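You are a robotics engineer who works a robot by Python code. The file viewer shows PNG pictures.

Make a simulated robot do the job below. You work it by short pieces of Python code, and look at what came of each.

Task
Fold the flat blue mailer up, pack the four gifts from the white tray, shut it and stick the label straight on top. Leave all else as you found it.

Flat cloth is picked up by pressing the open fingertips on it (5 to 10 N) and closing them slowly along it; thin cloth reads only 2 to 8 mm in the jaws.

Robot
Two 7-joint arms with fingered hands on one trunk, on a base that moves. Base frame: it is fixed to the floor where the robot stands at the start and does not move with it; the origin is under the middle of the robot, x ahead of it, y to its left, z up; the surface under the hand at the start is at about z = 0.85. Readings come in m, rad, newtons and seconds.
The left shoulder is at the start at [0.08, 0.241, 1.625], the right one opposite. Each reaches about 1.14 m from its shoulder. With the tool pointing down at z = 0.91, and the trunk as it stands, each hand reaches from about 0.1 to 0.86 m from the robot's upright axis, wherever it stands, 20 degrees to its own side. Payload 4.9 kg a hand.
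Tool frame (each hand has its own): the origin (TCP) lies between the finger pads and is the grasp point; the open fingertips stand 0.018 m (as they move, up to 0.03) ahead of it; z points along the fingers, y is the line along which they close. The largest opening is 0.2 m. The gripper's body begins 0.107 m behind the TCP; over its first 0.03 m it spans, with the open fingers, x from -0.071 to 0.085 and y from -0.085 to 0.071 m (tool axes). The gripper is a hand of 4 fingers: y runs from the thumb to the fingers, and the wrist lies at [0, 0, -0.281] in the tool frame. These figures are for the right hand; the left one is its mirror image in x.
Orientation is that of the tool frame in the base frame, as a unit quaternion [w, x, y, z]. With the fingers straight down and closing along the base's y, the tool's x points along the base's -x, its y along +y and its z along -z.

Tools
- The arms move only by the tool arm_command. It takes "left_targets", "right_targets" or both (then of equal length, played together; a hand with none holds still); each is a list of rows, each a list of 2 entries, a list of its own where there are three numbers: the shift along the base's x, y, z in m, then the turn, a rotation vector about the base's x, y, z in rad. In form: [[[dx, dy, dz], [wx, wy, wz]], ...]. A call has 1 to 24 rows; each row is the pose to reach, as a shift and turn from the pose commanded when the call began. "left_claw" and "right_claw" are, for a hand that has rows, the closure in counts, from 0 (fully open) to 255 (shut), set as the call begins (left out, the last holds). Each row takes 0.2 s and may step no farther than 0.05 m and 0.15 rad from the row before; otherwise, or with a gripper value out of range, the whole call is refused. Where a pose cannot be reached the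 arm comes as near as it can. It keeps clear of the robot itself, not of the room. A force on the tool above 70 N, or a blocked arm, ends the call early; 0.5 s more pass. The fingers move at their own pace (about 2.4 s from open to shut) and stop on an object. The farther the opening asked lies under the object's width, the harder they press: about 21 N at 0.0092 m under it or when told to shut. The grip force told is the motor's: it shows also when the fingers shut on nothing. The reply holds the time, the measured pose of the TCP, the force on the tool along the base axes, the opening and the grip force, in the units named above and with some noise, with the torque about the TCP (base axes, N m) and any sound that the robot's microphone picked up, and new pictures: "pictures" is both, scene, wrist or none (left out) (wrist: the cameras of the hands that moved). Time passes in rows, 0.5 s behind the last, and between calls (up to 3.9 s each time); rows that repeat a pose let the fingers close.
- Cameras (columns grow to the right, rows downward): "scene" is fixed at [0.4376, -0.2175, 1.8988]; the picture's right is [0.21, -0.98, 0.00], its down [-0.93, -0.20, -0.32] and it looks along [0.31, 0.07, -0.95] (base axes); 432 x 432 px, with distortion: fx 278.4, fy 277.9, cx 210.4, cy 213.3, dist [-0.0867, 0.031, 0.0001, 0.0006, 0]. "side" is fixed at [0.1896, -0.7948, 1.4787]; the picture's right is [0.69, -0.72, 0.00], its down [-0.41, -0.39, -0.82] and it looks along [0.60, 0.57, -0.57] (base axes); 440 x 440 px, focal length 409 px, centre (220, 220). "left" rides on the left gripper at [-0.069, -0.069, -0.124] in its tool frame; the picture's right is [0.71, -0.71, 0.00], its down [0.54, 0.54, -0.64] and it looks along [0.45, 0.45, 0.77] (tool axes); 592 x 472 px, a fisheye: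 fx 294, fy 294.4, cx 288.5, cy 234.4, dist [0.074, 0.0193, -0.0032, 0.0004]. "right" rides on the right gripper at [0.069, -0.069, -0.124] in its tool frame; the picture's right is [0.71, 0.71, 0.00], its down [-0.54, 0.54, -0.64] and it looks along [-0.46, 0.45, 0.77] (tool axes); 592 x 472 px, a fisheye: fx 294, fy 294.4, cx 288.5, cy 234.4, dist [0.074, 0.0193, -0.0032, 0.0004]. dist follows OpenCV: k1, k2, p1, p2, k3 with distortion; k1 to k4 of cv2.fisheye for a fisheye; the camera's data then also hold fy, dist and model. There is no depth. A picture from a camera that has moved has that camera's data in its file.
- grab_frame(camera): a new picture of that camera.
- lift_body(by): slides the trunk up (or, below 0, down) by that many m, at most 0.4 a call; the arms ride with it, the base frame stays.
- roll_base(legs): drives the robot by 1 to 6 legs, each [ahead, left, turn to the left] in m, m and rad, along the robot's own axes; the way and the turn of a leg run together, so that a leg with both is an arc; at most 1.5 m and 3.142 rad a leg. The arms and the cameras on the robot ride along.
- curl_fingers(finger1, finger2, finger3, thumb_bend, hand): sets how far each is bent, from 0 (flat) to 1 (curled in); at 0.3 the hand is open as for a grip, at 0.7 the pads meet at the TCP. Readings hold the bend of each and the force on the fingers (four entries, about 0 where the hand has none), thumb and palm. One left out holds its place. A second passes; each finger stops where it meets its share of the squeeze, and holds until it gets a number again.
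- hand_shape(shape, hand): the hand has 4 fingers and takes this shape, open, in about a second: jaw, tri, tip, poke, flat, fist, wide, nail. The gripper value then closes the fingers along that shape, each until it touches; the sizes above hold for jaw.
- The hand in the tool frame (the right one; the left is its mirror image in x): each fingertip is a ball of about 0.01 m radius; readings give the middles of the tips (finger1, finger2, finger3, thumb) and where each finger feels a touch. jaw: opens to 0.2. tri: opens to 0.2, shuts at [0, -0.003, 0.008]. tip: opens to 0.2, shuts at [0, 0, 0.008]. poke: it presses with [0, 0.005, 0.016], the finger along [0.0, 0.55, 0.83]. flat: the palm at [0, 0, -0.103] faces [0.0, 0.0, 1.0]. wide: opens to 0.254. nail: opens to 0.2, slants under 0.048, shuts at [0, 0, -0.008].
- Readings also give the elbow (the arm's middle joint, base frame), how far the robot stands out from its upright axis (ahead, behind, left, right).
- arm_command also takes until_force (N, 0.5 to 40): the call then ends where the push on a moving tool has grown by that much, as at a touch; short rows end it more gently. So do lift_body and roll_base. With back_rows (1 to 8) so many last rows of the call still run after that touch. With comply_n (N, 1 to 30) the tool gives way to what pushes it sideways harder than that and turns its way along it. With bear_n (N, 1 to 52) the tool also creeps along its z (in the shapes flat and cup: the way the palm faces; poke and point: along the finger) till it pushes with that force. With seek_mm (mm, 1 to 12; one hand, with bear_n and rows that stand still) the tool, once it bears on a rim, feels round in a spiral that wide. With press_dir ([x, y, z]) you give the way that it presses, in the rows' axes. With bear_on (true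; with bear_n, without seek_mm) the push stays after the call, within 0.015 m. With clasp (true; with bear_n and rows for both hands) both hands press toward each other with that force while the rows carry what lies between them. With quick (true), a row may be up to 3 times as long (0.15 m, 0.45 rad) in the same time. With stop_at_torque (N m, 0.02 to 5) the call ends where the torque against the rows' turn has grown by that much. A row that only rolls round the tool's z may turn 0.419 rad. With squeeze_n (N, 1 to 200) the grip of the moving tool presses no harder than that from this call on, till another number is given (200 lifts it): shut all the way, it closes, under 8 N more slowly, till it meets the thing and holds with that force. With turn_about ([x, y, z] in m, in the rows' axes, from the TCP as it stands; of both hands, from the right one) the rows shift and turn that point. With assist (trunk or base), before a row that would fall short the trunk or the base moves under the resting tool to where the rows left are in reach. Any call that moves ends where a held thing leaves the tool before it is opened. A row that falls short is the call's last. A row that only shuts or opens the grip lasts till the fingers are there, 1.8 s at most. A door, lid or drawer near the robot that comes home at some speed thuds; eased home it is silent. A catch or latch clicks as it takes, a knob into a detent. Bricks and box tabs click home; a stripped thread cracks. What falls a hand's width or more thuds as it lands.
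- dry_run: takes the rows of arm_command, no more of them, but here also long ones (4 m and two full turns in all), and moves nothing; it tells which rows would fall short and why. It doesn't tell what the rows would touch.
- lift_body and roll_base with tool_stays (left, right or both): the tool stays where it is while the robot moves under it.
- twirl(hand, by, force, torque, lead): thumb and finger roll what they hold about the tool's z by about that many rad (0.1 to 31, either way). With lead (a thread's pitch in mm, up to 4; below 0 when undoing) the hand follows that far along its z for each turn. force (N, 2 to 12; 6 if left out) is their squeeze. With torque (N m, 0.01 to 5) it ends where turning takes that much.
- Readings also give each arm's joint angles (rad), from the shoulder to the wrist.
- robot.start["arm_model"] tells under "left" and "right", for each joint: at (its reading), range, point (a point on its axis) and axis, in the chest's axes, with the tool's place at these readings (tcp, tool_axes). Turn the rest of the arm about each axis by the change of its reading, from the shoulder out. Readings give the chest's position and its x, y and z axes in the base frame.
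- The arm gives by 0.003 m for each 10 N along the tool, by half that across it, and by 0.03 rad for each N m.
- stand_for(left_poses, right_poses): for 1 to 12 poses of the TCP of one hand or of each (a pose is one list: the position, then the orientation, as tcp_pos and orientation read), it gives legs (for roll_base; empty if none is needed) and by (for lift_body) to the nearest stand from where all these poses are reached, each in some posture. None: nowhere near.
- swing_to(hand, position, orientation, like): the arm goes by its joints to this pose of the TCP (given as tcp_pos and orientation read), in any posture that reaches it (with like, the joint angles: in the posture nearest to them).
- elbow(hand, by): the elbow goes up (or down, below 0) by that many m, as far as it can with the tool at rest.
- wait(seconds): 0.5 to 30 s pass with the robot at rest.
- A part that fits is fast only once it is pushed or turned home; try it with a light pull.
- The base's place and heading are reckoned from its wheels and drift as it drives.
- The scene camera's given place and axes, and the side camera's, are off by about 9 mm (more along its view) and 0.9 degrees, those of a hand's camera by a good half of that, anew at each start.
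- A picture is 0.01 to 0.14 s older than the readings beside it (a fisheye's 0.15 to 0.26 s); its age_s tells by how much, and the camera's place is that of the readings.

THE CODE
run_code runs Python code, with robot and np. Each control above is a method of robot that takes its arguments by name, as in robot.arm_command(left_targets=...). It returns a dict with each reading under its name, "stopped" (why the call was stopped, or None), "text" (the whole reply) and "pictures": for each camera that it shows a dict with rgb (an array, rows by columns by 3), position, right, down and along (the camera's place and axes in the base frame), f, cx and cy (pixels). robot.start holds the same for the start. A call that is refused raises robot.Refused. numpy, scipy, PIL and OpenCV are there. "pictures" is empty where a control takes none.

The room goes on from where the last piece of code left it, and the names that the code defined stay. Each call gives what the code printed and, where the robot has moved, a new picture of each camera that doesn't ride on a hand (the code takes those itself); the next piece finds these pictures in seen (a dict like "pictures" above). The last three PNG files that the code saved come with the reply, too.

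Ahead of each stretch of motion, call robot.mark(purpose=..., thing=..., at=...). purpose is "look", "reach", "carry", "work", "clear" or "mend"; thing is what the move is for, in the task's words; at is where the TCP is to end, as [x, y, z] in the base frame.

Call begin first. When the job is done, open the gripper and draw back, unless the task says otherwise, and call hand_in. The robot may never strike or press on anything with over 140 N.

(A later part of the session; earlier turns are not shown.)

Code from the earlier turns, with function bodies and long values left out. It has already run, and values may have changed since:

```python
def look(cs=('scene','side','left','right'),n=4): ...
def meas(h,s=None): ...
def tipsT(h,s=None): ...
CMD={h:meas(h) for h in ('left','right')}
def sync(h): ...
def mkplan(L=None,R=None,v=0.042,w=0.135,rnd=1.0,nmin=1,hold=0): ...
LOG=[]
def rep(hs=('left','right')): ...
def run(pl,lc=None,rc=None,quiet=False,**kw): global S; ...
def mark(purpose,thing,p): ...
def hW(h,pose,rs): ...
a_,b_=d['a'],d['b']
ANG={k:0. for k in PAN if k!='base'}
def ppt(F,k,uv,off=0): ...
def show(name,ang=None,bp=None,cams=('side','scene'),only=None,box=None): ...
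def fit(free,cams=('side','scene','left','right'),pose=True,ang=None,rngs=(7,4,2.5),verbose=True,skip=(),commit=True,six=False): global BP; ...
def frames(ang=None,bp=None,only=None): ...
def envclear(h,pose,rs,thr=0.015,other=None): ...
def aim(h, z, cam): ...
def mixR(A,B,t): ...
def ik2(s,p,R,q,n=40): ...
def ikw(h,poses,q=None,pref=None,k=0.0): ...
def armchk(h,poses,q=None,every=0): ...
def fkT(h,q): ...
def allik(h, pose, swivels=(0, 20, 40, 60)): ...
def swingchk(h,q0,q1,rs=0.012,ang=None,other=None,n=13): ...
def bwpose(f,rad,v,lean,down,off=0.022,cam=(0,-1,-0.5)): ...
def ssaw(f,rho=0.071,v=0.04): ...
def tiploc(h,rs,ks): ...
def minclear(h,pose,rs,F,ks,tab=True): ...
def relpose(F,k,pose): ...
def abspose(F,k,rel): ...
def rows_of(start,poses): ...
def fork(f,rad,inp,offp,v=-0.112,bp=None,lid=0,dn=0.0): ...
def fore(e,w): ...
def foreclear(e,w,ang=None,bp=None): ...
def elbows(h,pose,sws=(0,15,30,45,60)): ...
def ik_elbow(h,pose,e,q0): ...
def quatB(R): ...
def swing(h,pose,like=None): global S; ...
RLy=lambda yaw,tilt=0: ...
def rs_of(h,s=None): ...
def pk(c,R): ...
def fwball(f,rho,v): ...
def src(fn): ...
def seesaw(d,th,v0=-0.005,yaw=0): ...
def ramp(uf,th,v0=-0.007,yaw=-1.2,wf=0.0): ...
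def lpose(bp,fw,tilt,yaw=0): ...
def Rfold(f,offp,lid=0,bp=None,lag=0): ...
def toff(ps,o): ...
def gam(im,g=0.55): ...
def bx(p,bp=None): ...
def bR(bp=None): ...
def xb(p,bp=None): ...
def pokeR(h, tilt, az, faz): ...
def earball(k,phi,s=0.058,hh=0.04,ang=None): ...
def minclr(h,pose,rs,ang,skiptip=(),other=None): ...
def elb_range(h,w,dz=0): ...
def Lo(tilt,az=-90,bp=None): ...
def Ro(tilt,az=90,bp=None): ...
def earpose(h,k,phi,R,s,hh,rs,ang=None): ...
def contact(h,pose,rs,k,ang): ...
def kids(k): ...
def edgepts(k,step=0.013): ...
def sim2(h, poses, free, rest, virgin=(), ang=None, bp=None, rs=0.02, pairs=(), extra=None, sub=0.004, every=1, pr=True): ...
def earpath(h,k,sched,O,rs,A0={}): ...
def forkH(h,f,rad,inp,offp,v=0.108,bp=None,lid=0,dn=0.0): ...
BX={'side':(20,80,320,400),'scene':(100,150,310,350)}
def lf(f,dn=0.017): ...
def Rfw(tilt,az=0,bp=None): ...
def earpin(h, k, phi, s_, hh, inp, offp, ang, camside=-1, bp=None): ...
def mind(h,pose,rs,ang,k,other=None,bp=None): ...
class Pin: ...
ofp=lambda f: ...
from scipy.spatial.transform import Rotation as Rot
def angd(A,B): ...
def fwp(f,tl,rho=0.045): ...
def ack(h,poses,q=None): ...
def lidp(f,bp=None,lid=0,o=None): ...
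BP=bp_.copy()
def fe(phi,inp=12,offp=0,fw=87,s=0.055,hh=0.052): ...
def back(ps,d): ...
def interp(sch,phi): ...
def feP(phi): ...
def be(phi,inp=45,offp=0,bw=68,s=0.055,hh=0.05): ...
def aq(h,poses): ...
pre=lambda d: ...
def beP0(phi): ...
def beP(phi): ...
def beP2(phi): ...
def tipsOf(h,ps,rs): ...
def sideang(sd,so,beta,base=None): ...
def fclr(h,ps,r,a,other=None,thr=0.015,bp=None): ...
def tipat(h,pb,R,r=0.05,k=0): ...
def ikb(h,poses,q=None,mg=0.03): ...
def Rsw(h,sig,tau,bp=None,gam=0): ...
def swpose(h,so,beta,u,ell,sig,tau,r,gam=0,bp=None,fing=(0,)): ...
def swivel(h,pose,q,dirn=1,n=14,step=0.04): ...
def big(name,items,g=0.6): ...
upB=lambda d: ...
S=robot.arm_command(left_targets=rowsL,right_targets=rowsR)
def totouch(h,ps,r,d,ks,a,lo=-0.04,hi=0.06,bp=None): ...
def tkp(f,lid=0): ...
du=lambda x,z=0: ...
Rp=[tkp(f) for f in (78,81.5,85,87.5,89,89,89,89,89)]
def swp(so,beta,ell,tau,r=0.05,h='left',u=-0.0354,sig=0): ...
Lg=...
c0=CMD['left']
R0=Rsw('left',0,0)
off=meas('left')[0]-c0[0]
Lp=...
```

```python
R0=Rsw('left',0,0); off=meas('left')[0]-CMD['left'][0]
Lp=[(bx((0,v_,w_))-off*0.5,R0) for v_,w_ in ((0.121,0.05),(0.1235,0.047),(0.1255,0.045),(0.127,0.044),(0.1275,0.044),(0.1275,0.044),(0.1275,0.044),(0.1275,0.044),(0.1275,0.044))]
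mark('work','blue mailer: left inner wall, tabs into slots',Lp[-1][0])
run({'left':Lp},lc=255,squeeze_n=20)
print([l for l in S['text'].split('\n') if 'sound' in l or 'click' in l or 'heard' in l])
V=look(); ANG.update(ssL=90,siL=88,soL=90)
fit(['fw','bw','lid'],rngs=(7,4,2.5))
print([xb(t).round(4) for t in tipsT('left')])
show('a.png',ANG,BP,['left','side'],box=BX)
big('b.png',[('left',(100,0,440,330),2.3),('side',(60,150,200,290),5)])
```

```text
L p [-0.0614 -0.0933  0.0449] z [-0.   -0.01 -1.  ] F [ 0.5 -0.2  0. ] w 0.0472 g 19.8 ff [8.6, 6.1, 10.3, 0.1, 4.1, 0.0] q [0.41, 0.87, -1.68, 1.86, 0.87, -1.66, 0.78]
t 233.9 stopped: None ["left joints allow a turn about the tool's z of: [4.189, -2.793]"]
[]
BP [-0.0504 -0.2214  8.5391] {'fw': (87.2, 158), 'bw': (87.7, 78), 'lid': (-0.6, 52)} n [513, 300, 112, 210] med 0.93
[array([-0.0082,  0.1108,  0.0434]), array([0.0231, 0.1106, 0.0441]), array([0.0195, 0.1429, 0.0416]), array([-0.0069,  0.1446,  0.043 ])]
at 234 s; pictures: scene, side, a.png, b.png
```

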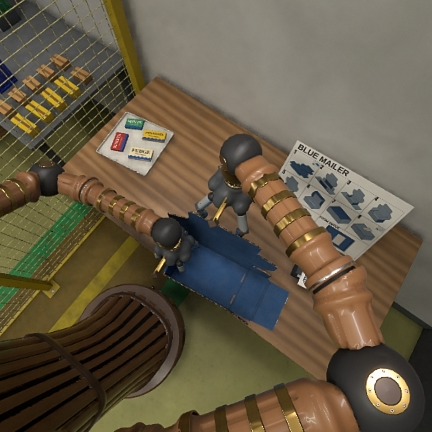

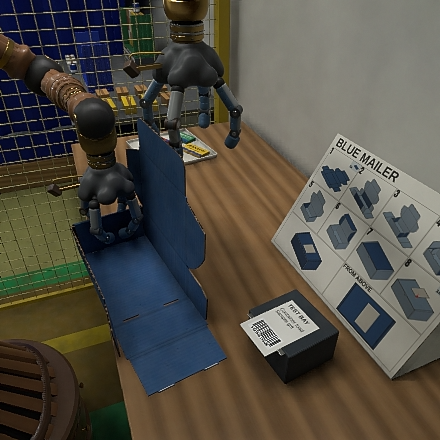

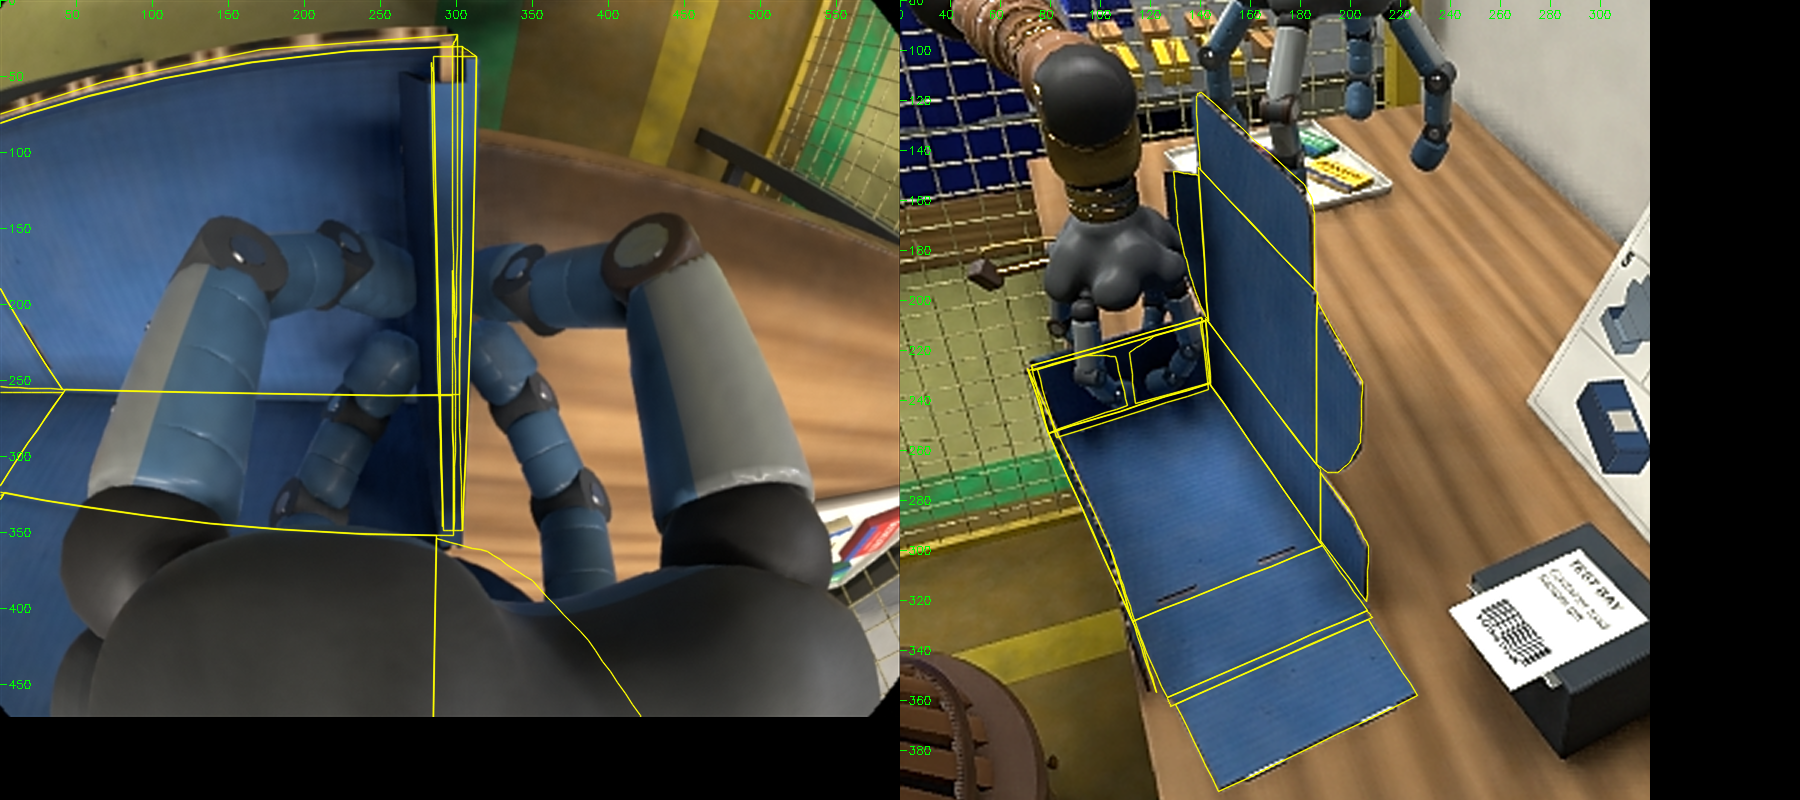

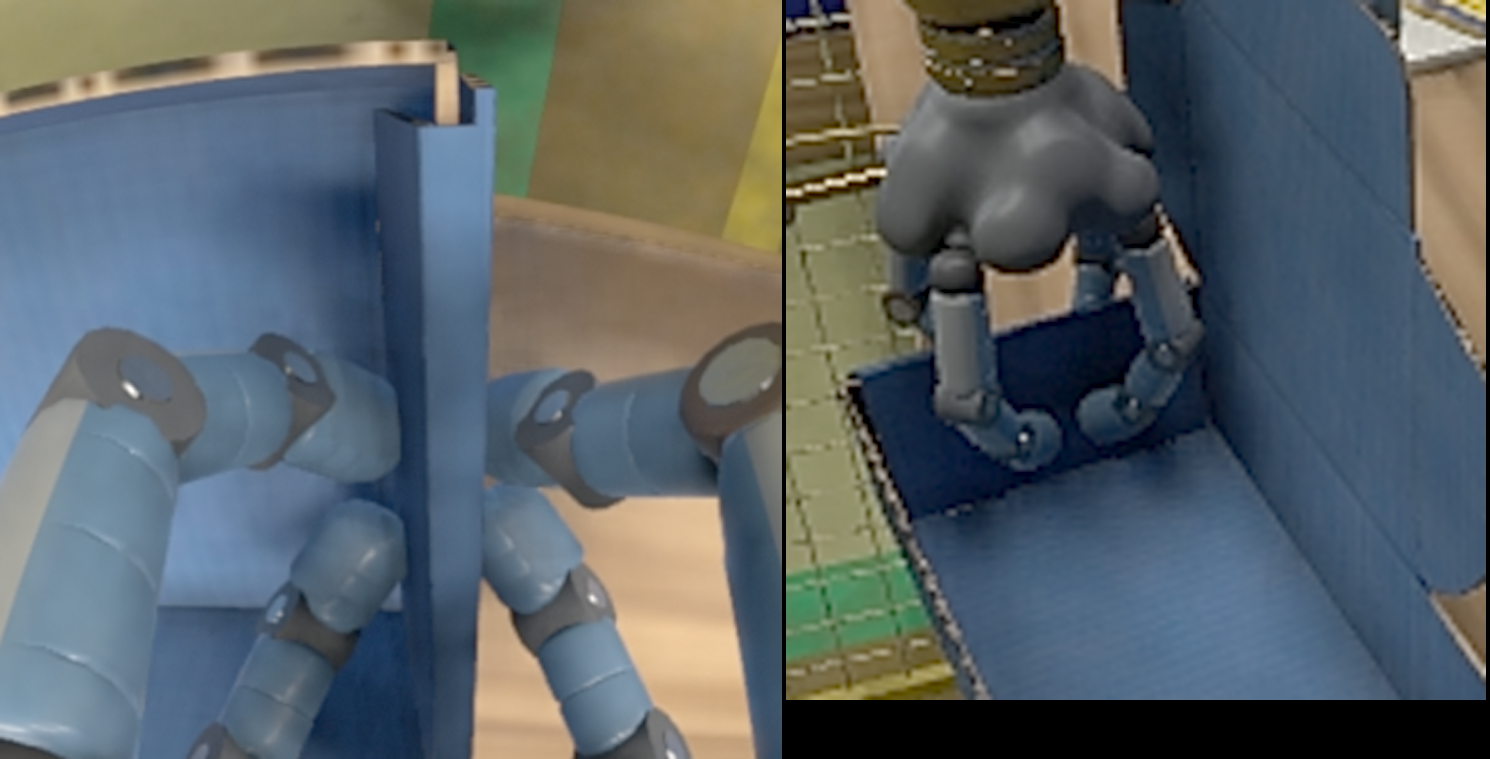

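```python
R0=Rsw('left',0,0); off=meas('left')[0]-CMD['left'][0]; c0=CMD['left']; print(xb(c0[0]))
Lp=[(bx((u_,v_,w_))-off*0.5,R0) for u_,v_,w_ in ((0.007,0.126,0.0435),(0.005,0.123,0.036),(0.003,0.121,0.029),(0.002,0.121,0.027))]
mark('work','blue mailer: left inner wall, tabs into slots',Lp[-1][0])
run({'left':Lp},lc=192)
def snd(): print('SOUND:',[l for l in S['text'].split('\n') if any(w in l.lower() for w in ('sound','click','heard','thud'))])
snd()
print([xb(t).round(4) for t in tipsT('left')])
Lp=[(bx((0.002,v_,0.027))-off*0.5,R0) for v_ in (0.1225,0.124,0.1255,0.1265,0.127,0.127,0.127)]
run({'left':Lp},lc=255,squeeze_n=200)
snd()
V=look()
fit(['fw','bw','lid'],rngs=(7,4,2.5))
print([xb(t).round(4) for t in tipsT('left')])
big('b.png',[('left',(100,0,440,330),2.3),('side',(60,150,200,290),5)])
```

```text
[0.01026046 0.12945321 0.04460953]
L p [-0.0652 -0.1018  0.0281] z [ 0. -0. -1.] F [0.5 0.3 4.3] w 0.0495 g 0.1 ff [1.7, 1.2, 1.7, 0.0, 2.1, 0.0] q [0.39, 0.85, -1.69, 1.83, 0.84, -1.64, 0.8]
t 235.2 stopped: None ["left joints allow a turn about the tool's z of: [4.189, -2.793]"]
SOUND: []
[array([-0.0127,  0.1017,  0.0268]), array([0.0189, 0.1019, 0.0262]), array([0.0144, 0.1375, 0.0239]), array([-0.0137,  0.1362,  0.0264])]
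L p [-0.0665 -0.0957  0.0263] z [ 0. -0. -1.] F [ 0.5 -0.1 -0.3] w 0.0377 g 21.1 ff [6.9, 7.3, 15.1, 0.1, 0.0, 0.0] q [0.41, 0.86, -1.71, 1.84, 0.84, -1.64, 0.81]
t 237.0 stopped: None ["left joints allow a turn about the tool's z of: [4.189, -2.793]"]
SOUND: []
BP [-0.058  -0.228   9.5668] {'fw': (86.6, 149), 'bw': (87.9, 82), 'lid': (-1.5, 48)} n [516, 308, 79, 219] med 0.97
[array([0.0039, 0.1184, 0.026 ]), array([0.0222, 0.118 , 0.027 ]), array([0.0183, 0.1417, 0.0254]), array([0.0017, 0.1435, 0.0255])]
at 237 s; pictures: scene, side, b.png
```

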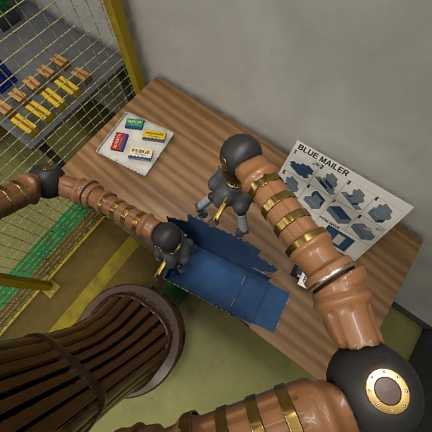

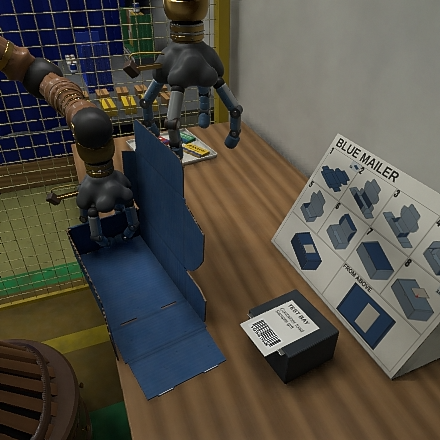

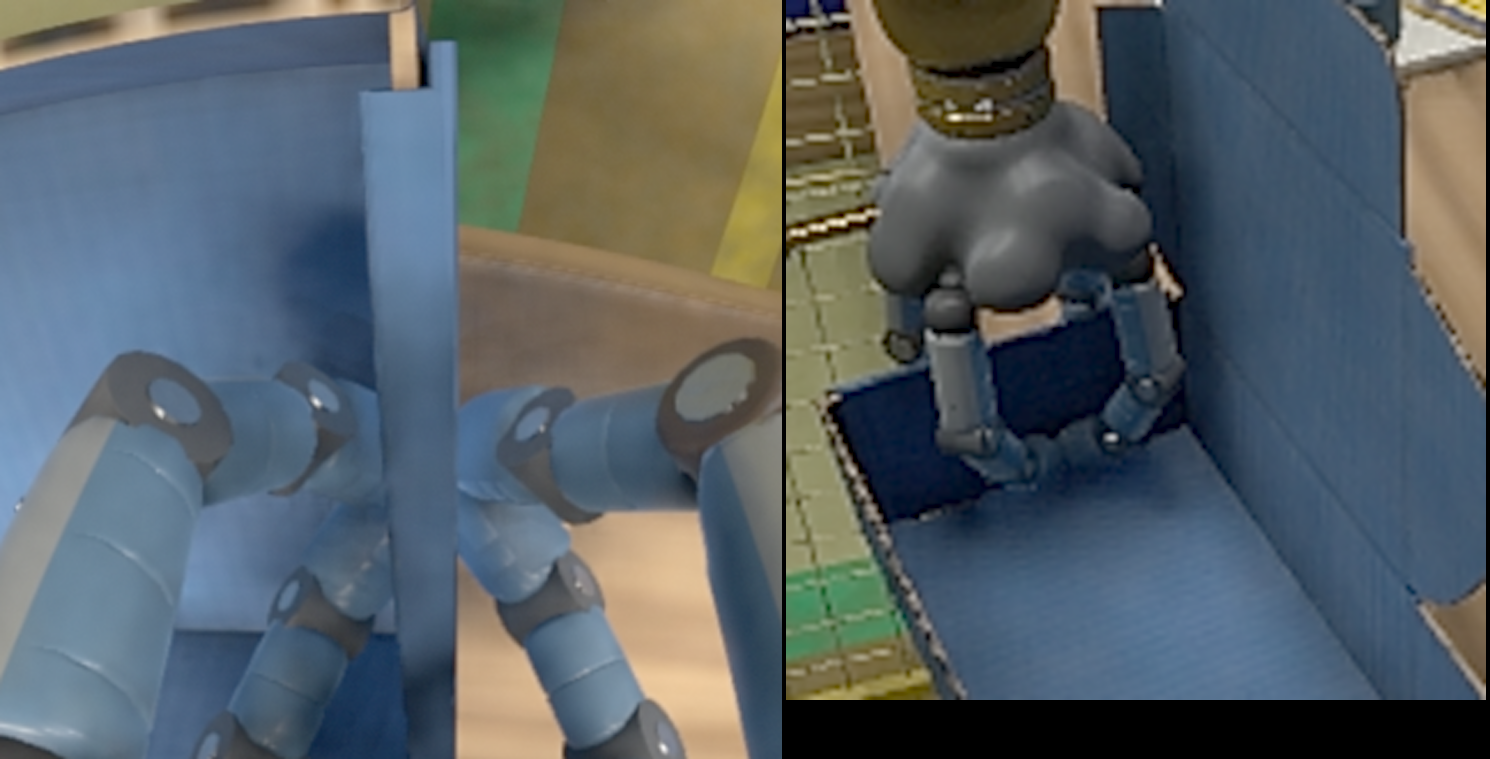

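```python
print([k for k in S.keys() if not k.startswith(('left','right'))])
fit(['fw','bw','lid'],rngs=(4,2.5),six=True,commit=False)
c0=CMD['left']
Lp=[(c0[0]+np.array([0,0,-d]),c0[1]) for d in (0.003,0.006,0.008,0.01,0.012,0.014)]
mark('work','blue mailer: left inner wall, tabs into slots',Lp[-1][0])
run({'left':Lp},until_force=14)
snd(); print([k for k in S.keys() if not k.startswith(('left','right'))])
V=look()
fit(['fw','bw','lid'],rngs=(7,4,2.5))
print([xb(t).round(4) for t in tipsT('left')])
big('b.png',[('left',(100,0,440,330),2.3),('side',(60,150,200,290),5)])
```

```text
['stopped', 'text', 't', 'trunk travel left (down, up)', 'robot x, y, heading', 'stands out', 'chest position', 'chest axes', 'pictures']
BP [-5.8200e-02 -2.2740e-01  9.6551e+00  5.0000e-04  5.1330e-01 -6.9000e-03] {'fw': (86.7, 149), 'bw': (87.9, 81), 'lid': (-1.3, 47)} n [523, 306, 79, 220] med 0.95
L p [-0.0666 -0.0959  0.0224] z [ 0. -0. -1.] F [1.4 0.1 2.4] w 0.0377 g 20.8 ff [8.4, 9.2, 17.4, 0.0, 0.0, 0.0] q [0.41, 0.86, -1.71, 1.83, 0.84, -1.63, 0.8]
t 238.7 stopped: stopped in row 6 (left hand): the force on the tool changed by as much as was asked; the commanded pose now lies on the row's line, as far along as the tool got ["left joints allow a turn about the tool's z of: [4.189, -2.793]", "stopped in row 6 (left hand): the force on the tool changed by as much as was asked; the commanded pose now lies on the row's line, as far along as the tool got"]
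SOUND: []
['stopped', 'text', 't', 'trunk travel left (down, up)', 'robot x, y, heading', 'stands out', 'chest position', 'chest axes', 'stopped in row 6 (left hand)', 'pictures']
BP [-0.0582 -0.2282  9.4544] {'fw': (86.7, 145), 'bw': (87.9, 83), 'lid': (-1.0, 47)} n [527, 311, 77, 216] med 0.86
[array([0.0038, 0.1184, 0.0221]), array([0.0215, 0.1191, 0.0226]), array([0.0169, 0.1422, 0.0225]), array([0.0015, 0.1434, 0.0216])]
at 239 s; pictures: scene, side, b.png
```

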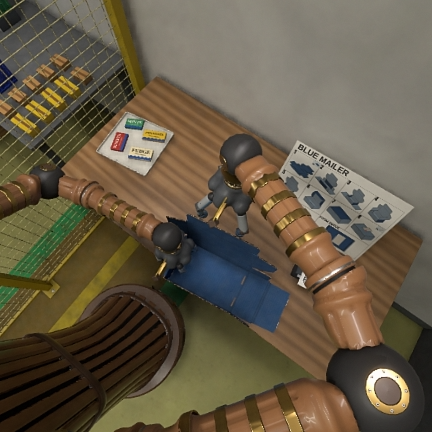

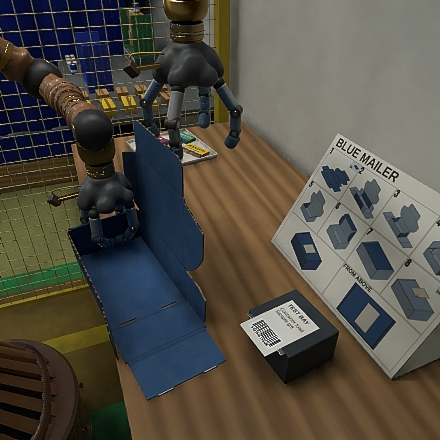

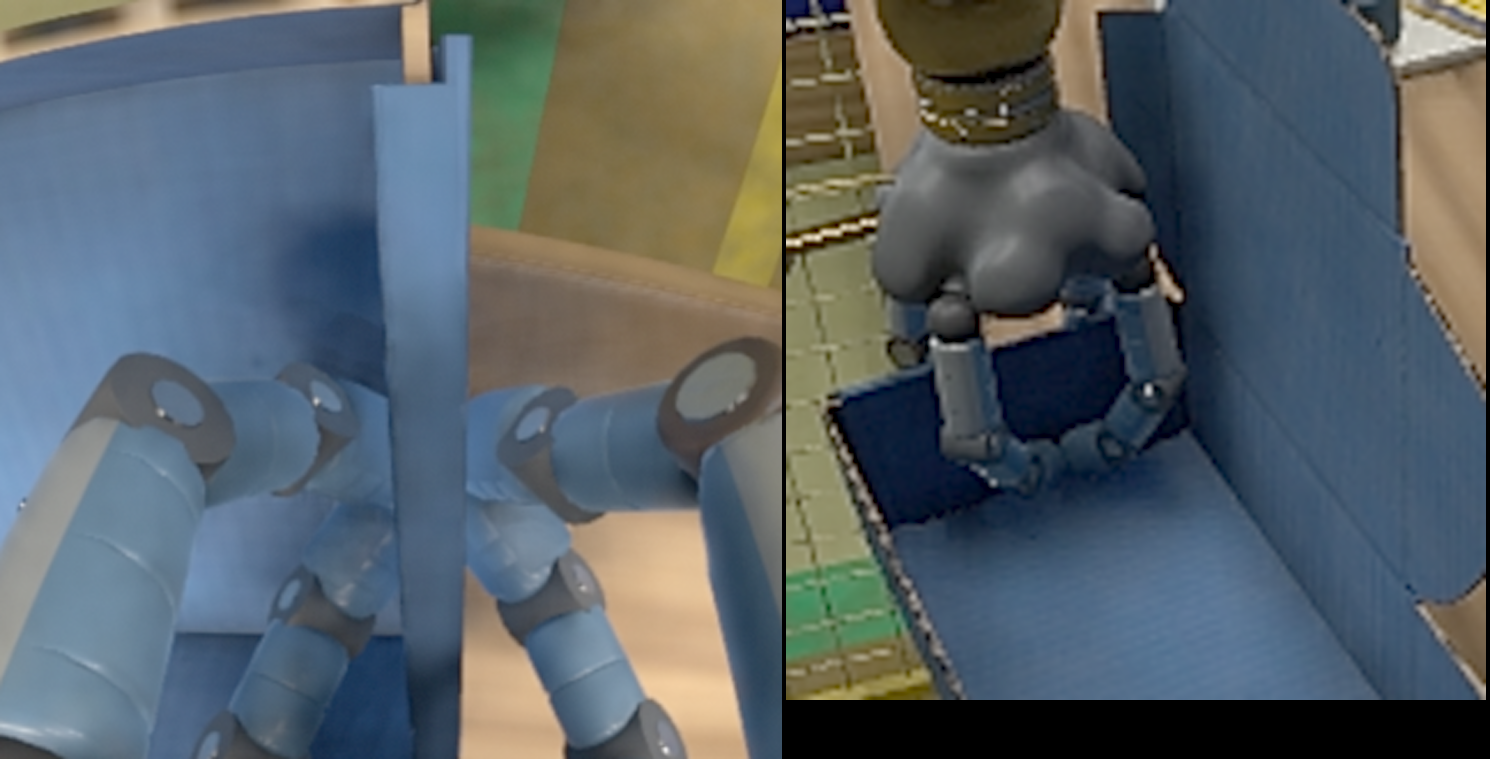

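```python
base=set(LOG[-3].keys())
for L_ in LOG[-40:]:
    ex=[ (k,L_[k]) for k in L_.keys() if not k.startswith(('left','right','stopped')) and k not in ('text','t','trunk travel left (down, up)','robot x, y, heading','stands out','chest position','chest axes','pictures')]
    if ex: print(L_['t'],ex)
allk=set()
for L_ in LOG: allk|=set(L_.keys())
print([k for k in allk if not k.startswith(('left_','right_'))])
print(S['text'][-700:])
V=look(n=10)
big('a.png',[('left',(240,0,340,100),7),('side',(60,200,160,270),9)])
print(S['left_touch'])
```

```text
['stopped in row 6 (left hand)', 'robot x, y, heading', 'stopped', 'stands out', "left joints allow a turn about the tool's z of", "right joints allow a turn about the tool's z of", 'pictures', 'trunk travel left (down, up)', 'chest axes', 'the right forearm leant on something, up to 21 N', 'text', 'chest position', 'the right forearm leant on something, up to 18 N', 't']
0.0803, -0.0001, 0.0079], [0.0004, 0.0792, 0.0073], [-0.0793, 0.0005, 0.0083], [0.0001, -0.0792, 0.0082]]
right_joint angles: [0.724, 1.71, -1.735, 1.841, 1.658, -1.374, 0.194]
right_elbow: [0.3864, -0.4266, 1.5054]
left joints allow a turn about the tool's z of: [4.189, -2.793]
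trunk travel left (down, up): [-0.47, 0.37]
robot x, y, heading: [0.1835, 0.2126, -0.408]
stands out: [0.762, 0.3, 0.401, 0.589]
chest position: [0.1884, 0.2064, 1.4527]
chest axes: [[0.9172, -0.3984, -0.0047], [0.3985, 0.9172, 0.001], [0.0039, -0.0028, 1.0]]
stopped in row 6 (left hand): the force on the tool changed by as much as was asked; the commanded pose now lies on the row's line, as far along as the tool got
[[-0.0111, -0.0014, 0.0], [0.002, 0.0096, 0.0001], [0.005, -0.0016, 0.0016], None]
at 239 s; pictures: a.png
```

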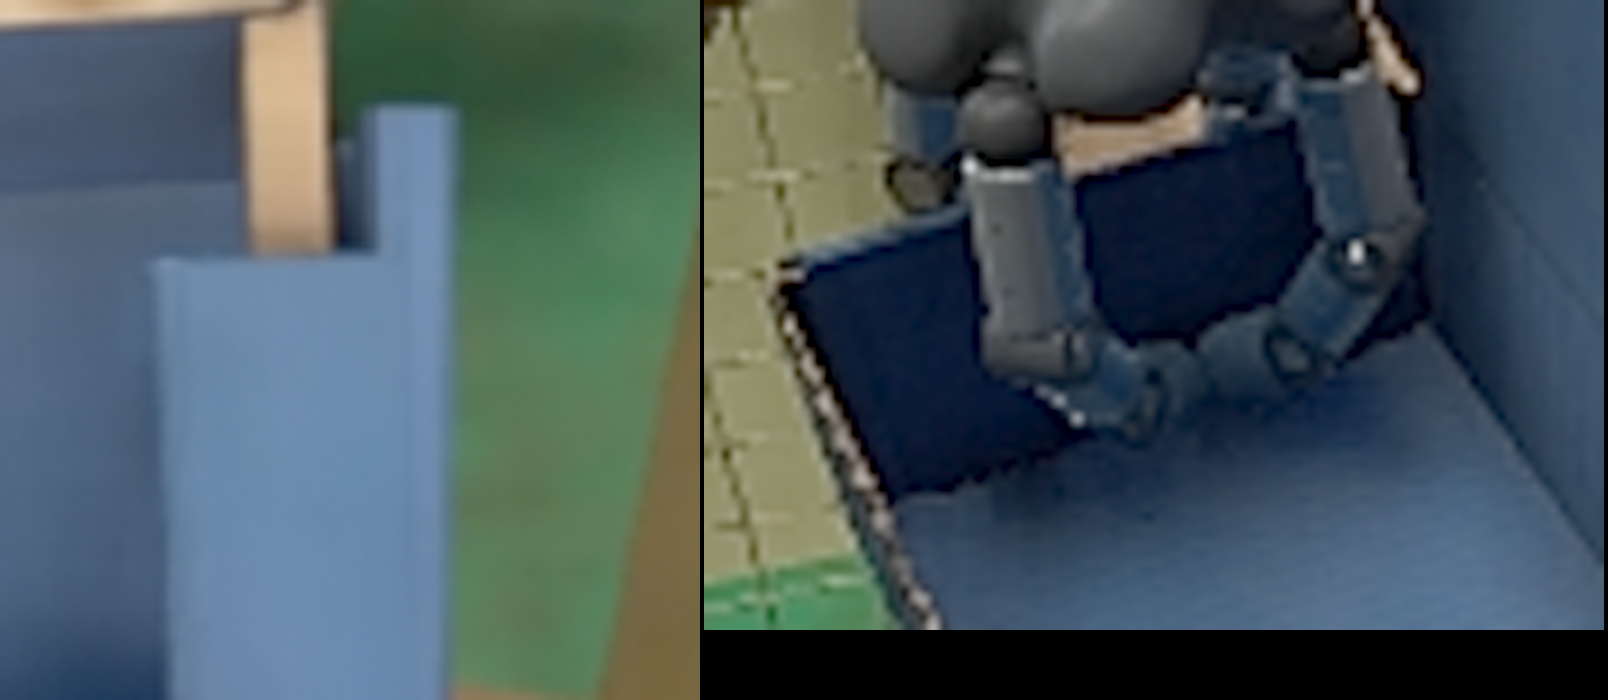

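```python
mark('work','blue mailer: left inner wall, tabs into slots',CMD['left'][0]-np.array([0,0,0.003]))
S=robot.arm_command(left_targets=[[[0,0,0],[0,0,0]]]*6,bear_n=30,press_dir=[0,0,-1]); LOG.append(S)
rep(('left',)); snd(); print([k for k in S.keys() if not k.startswith(('left_','right_'))])
V=look(n=8)
print([xb(t).round(4) for t in tipsT('left')])
big('a.png',[('left',(240,0,340,100),7),('side',(60,200,160,270),9)])
```

```text
L p [-0.0647 -0.0967  0.0139] z [ 0.   -0.01 -1.  ] F [-1.3  0.7 23.5] w 0.039 g 21.3 ff [13.0, 14.7, 20.8, 0.1, 0.0, 0.1] q [0.41, 0.84, -1.72, 1.82, 0.83, -1.61, 0.79]
t 240.2 stopped: None ["left joints allow a turn about the tool's z of: [4.189, -2.793]", 'heard: click, click']
SOUND: ['heard: click, click']
['stopped', 'text', 't', "left joints allow a turn about the tool's z of", 'trunk travel left (down, up)', 'robot x, y, heading', 'stands out', 'chest position', 'chest axes', 'heard', 'pictures']
[array([0.0064, 0.1179, 0.0153]), array([0.0227, 0.1186, 0.0158]), array([0.0187, 0.1411, 0.0139]), array([0.0033, 0.1424, 0.0131])]
at 240 s; pictures: scene, side, a.png
```

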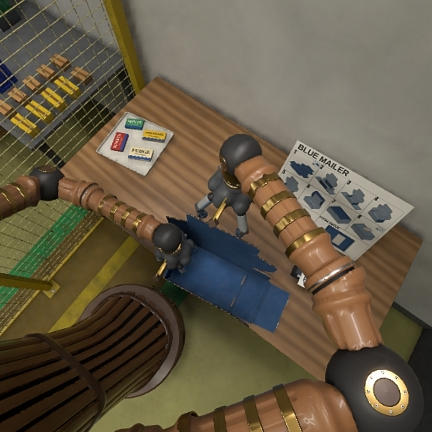

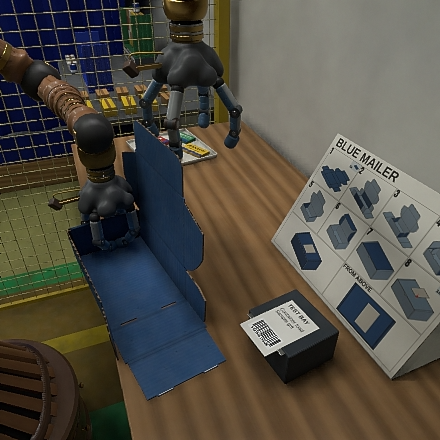

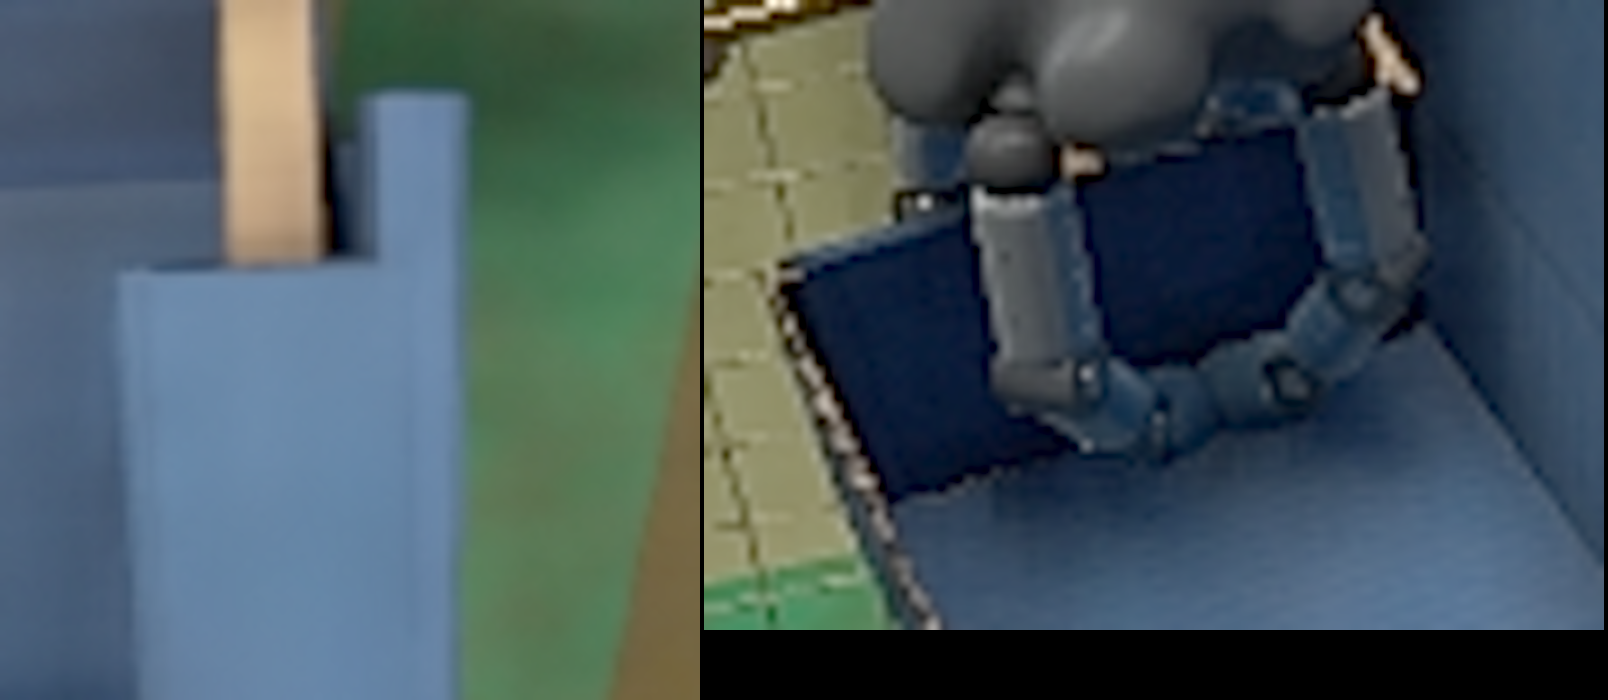

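```python
ANG.update(soL=90,ssL=90,siL=90,feL=90,beL=90,fw=87,bw=88,lid=0)
fit(['fw','bw','lid'],rngs=(4,2.5))
sync('left'); cL=CMD['left']; pin=tipsT('left').mean(0); pb=xb(pin); print(pb,BP)
BPt=np.array([-0.047,-0.16,-6.5]); tgt=bx(pb,BPt); dy=BPt[2]-BP[2]
def mvL(t,dz):
    Rz=Rot.from_euler('z',dy*t,degrees=True).as_matrix()
    return (pin+(tgt-pin)*t+Rz@(cL[0]-pin)+np.array([0,0,dz]),Rz@cL[1])
ts=[0,0,0.04,0.14,0.28,0.44,0.6,0.75,0.87,0.96,1,1]; dzs=[0.006,0.011,0.012,0.012,0.012,0.012,0.012,0.012,0.012,0.012,0.011,0.008]
Lp=[mvL(t,d) for t,d in zip(ts,dzs)]
cR=CMD['right']
Rb=Rsw('right',-12,42,BPt)
Rw=[(cR[0]+np.array([0.035,-0.01,0.025]),cR[1],0.03),(np.array([0.14,-0.33,0.33]),mixR(cR[1],Rb,0.35)),(bx((0.125,-0.265,0.17),BPt),mixR(cR[1],Rb,0.95))]
pr=mkplan(R=Rw,nmin=12)['right']; print(len(pr))
while len(Lp)<len(pr): Lp.append(Lp[-1])
for i,(l,r_) in enumerate(zip(Lp,pr)):
    t=ts[min(i,len(ts)-1)]; Rz=Rot.from_euler('z',dy*t,degrees=True).as_matrix()
    c=pin+(tgt-pin)*t+Rz@(np.array([BP[0],BP[1],pin[2]])-pin); bp_=np.array([c[0],c[1],BP[2]+dy*t])
    print(i,r_[0].round(3),fclr('right',r_,max(0.02,0.08-0.008*i),ANG,hW('left',l,[0.015]*4),thr=0.03,bp=bp_),envclear('right',r_,[0.03]*4,thr=0.04))
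ack('left',Lp); ack('right',pr)
```

```text
BP [-0.0583 -0.2282  9.5067] {'fw': (86.6, 142), 'bw': (87.6, 82), 'lid': (-0.1, 51)} n [521, 305, 60, 188] med 0.88
[0.0129756  0.1299266  0.01452519] [-0.05825581 -0.22815495  9.506738  ]
12
0 [ 0.134 -0.189  0.316] {'th:tk': 28} {}
1 [ 0.145 -0.206  0.325] {} {}
2 [ 0.147 -0.234  0.328] {} {}
3 [ 0.145 -0.269  0.329] {} {}
4 [ 0.142 -0.302  0.329] {} {}
5 [ 0.134 -0.33   0.319] {} {}
6 [ 0.122 -0.351  0.299] {} {}
7 [ 0.107 -0.368  0.273] {} {}
8 [ 0.092 -0.386  0.247] {} {}
9 [ 0.077 -0.403  0.222] {} {}
10 [ 0.062 -0.42   0.196] {} {}
11 [ 0.047 -0.437  0.17 ] {} {}
left forearm-trunk 0.461 ik err 0.0002 last q [ 0.53  0.95 -1.76  1.79  0.93 -1.54  0.4 ] elbow [-0.15  0.36  0.34] max|v| 0.36 min elbow w 0.30 | q4max 1.82 q6 -1.63 -1.54
right forearm-trunk 0.654 ik err 0.0000 last q [ 1.31  1.27 -1.72  1.47  2.   -1.43 -0.66] elbow [-0.32 -0.67  0.46] max|v| 0.67 min elbow w 0.46 | q4max 1.75 q6 -1.43 -1.38
at 240 s; pictures: none, as the robot has not moved
```

```python
mark('carry','blue mailer: turn it for the right side',Lp[-1][0])
run({'left':Lp,'right':pr},rc=230)
sync('left')
BP=BPt.copy(); V=look()
fit(['fw','bw','lid'],rngs=(14,10,7,4,2.5))
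show('a.png',ANG,BP,['scene','side'],box={'side':(20,80,320,400),'scene':(100,150,310,350)})
show('b.png',ANG,BP,['left','right'])
```

```text
L p [-0.0182 -0.03    0.0145] z [-0. -0. -1.] F [-1.7 -0.   6. ] w 0.0385 g 20.8 ff [10.6, 10.5, 16.4, 0.0, 0.0, 0.0] q [0.53, 0.95, -1.78, 1.8, 0.92, -1.54, 0.41]
R p [ 0.0472 -0.4366  0.1662] z [-0.13  0.65 -0.75] F [ 0.2 -0.5  1.7] w 0.0184 g 0.1 ff [0.0, 0.0, 0.0, 0.1, 0.0, 0.0] q [1.33, 1.26, -1.72, 1.5, 1.99, -1.43, -0.65]
t 243.2 stopped: None ["left joints allow a turn about the tool's z of: [3.665, -3.142]", "right joints allow a turn about the tool's z of: [4.014, -2.443]"]
BP [-0.045  -0.1574 -5.9525] {'fw': (84.1, 85), 'bw': (97.0, 69), 'lid': (-12.9, 57)} n [166, 410, 64, 284] med 1.12
at 243 s; pictures: scene, side, a.png, b.png
```

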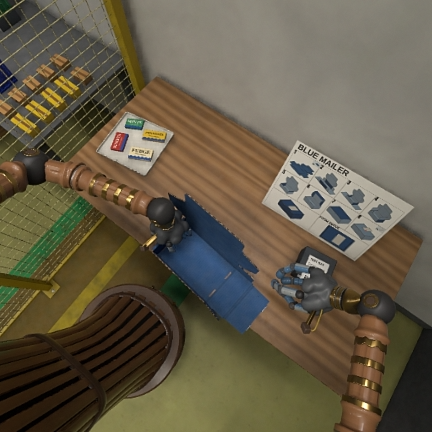

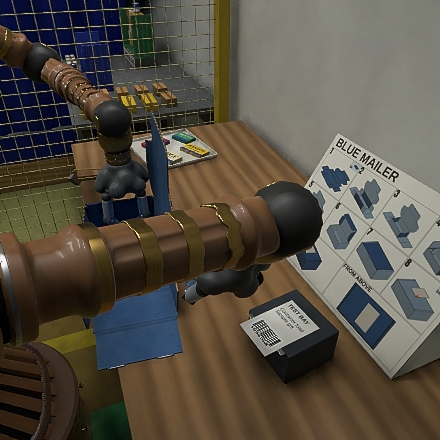

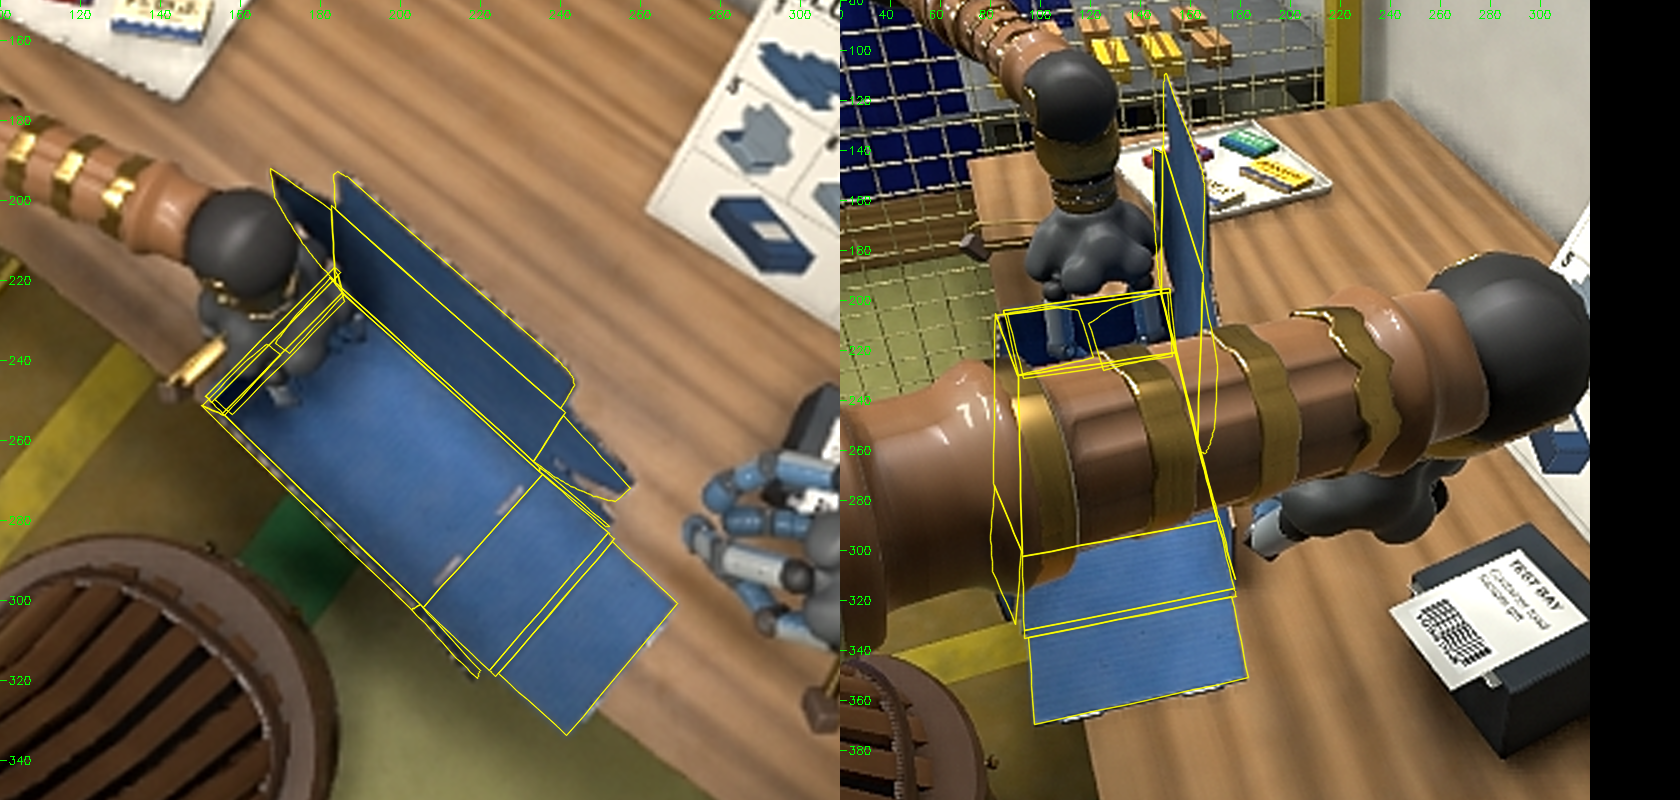

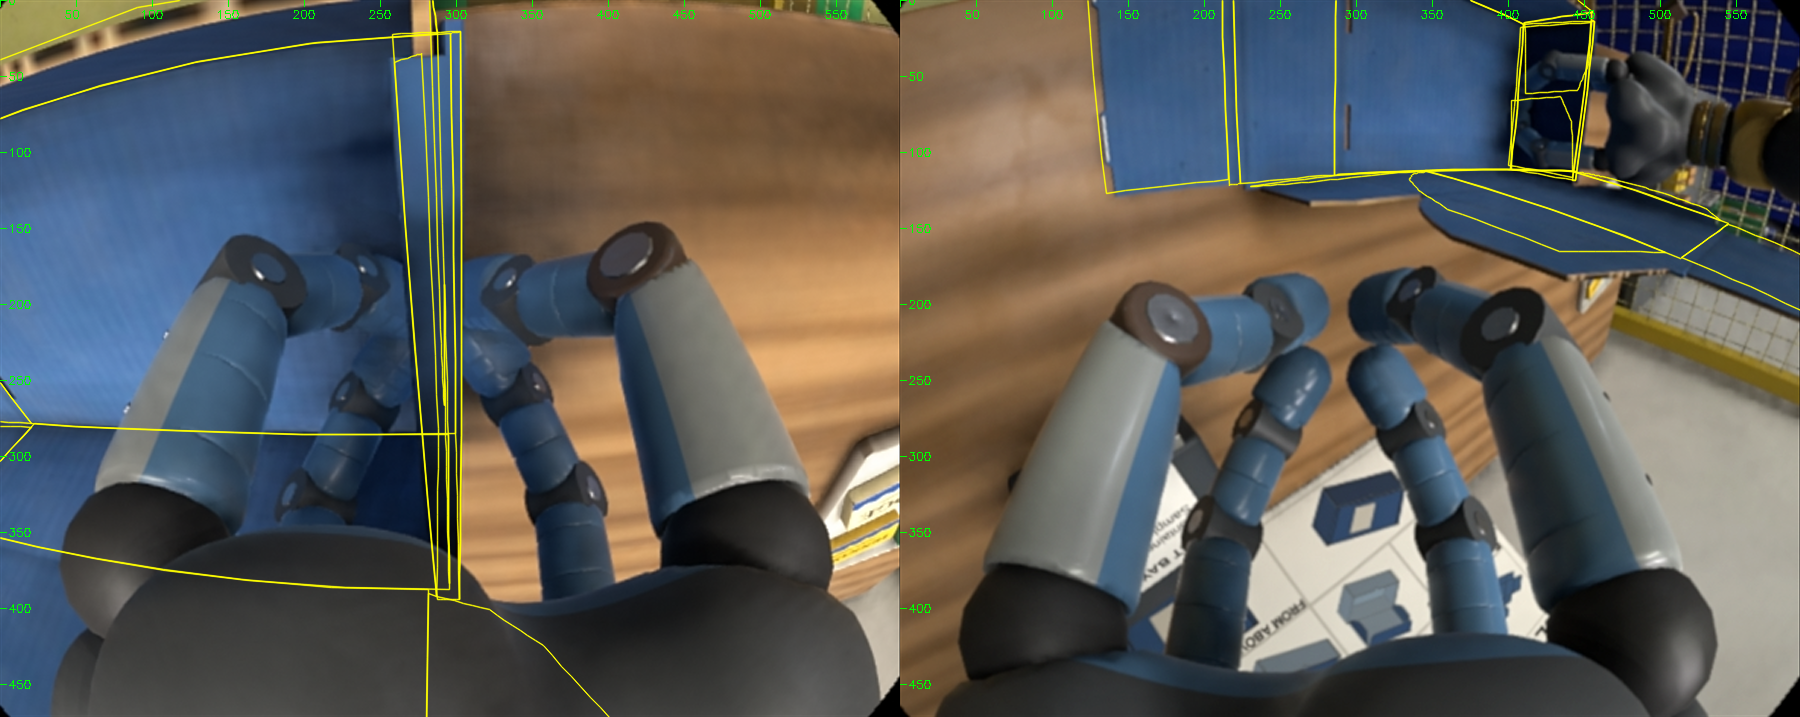

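```python
ANG.update(bw=86,lid=0,fw=86)
fit(['fw','bw','feR','beR'],rngs=(10,7,4,2.5))
holdL=(bx((-0.003,0.113,0.024)),Rsw('left',0,-1.5))
print(fclr('left',holdL,0.08,ANG,thr=0.02))
OL=hW('left',holdL,[0.08]*4)
def earpush(k,phi,sig,tau,s=0.052,hh=0.055,a0=None,r=0.02):
    a=dict(ANG if a0 is None else a0); a[k]=phi; F=frames(a,BP)
    sg=1 if k[0]=='b' else -1; uv=(sg*(b_+hh),-(0.1273+s))
    p0=ppt(F,k,uv); n=p0-ppt(F,k,uv,1.0); R=Rsw('right',sig,tau)
    return totouch('right',(p0-R[:,2]*0.008,R),r,-n,(k,),a,lo=-0.06,hi=0.0)
SB=[(0,-12,42),(20,-6,40),(45,2,35),(70,8,28),(90,13,22),(115,19,15),(140,25,8),(155,28,4),(166,30,2)]
for s_ in SB:
    ps=earpush('beR',*s_); a=dict(ANG); a['beR']=s_[0]
    print(s_,xb(ps[0]).round(3),fclr('right',ps,0.02,a,OL,thr=0.012),envclear('right',ps,[0.02]*4,thr=0.03))
SF_=[(0,14,10),(20,12,14),(45,9,18),(70,4,20),(90,0,20),(115,-4,17),(140,-8,11),(155,-10,7),(166,-10,4)]
A=dict(ANG); A['beR']=84
for s_ in SF_:
    ps=earpush('feR',*s_,a0=A); a=dict(A); a['feR']=s_[0]
    print(s_,xb(ps[0]).round(3),fclr('right',ps,0.02,a,OL,thr=0.012))
```

```text
BP [-0.045  -0.1581 -6.0084] {'fw': (84.1, 86), 'bw': (87.5, 69), 'feR': (-6.1, 35), 'beR': (-2.1, 69)} n [169, 407, 66, 312] med 1.13
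{'f1:base': 0, 'f1:fw': 10, 'f1:table': 3, 'f2:base': 0, 'f2:bw': 13, 'f2:lid': 14, 'f2:table': 3, 'f3:table': 5, 'th:table': 5}
(0, -12, 42) [ 0.116 -0.185  0.061] {'f1:beR': 0, 'f1:lfR': -5, 'th:beR': 0} {'disp': (27, 'f3 prox')}
(20, -6, 40) [ 0.099 -0.193  0.062] {'f1:beR': 0, 'th:beR': 11} {}
(45, 2, 35) [ 0.072 -0.193  0.064] {'f1:beR': 0, 'f2:lfR': 10} {}
(70, 8, 28) [ 0.046 -0.179  0.065] {'f1:beR': 0, 'f2:lfR': -9} {}
(90, 13, 22) [ 0.031 -0.159  0.066] {'f1:beR': 0, 'f2:beR': 3, 'f2:lfR': 11} {}
(115, 19, 15) [ 0.021 -0.136  0.066] {'f1:beR': 11, 'f2:beR': 0} {}
(140, 25, 8) [ 0.023 -0.109  0.066] {'f2:beR': 0} {}
(155, 28, 4) [ 0.031 -0.094  0.066] {'f2:beR': 0} {}
(166, 30, 2) [ 0.041 -0.084  0.065] {'f2:beR': 0, 'f3:beR': 6} {}
(0, 14, 10) [-0.122 -0.181  0.06 ] {'f2:feR': 0, 'f3:feR': 1}
(20, 12, 14) [-0.107 -0.191  0.062] {'f2:feR': 0}
(45, 9, 18) [-0.079 -0.193  0.065] {'f2:feR': 0}
(70, 4, 20) [-0.051 -0.179  0.068] {'f1:feR': 11, 'f2:feR': 0}
(90, 0, 20) [-0.036 -0.158  0.069] {'f1:feR': 0, 'f2:feR': 0}
(115, -4, 17) [-0.026 -0.139  0.07 ] {'f1:feR': 0, 'f2:beR': 8, 'f3:beR': 10}
(140, -8, 11) [-0.025 -0.113  0.07 ] {'f1:feR': 0, 'f3:beR': -4}
(155, -10, 7) [-0.033 -0.096  0.07 ] {'f1:feR': 0, 'f3:beR': 5}
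(166, -10, 4) [-0.043 -0.085  0.069] {'f1:feR': 0, 'th:fw': 12, 'th:feR': 8}
at 243 s; pictures: none, as the robot has not moved
```

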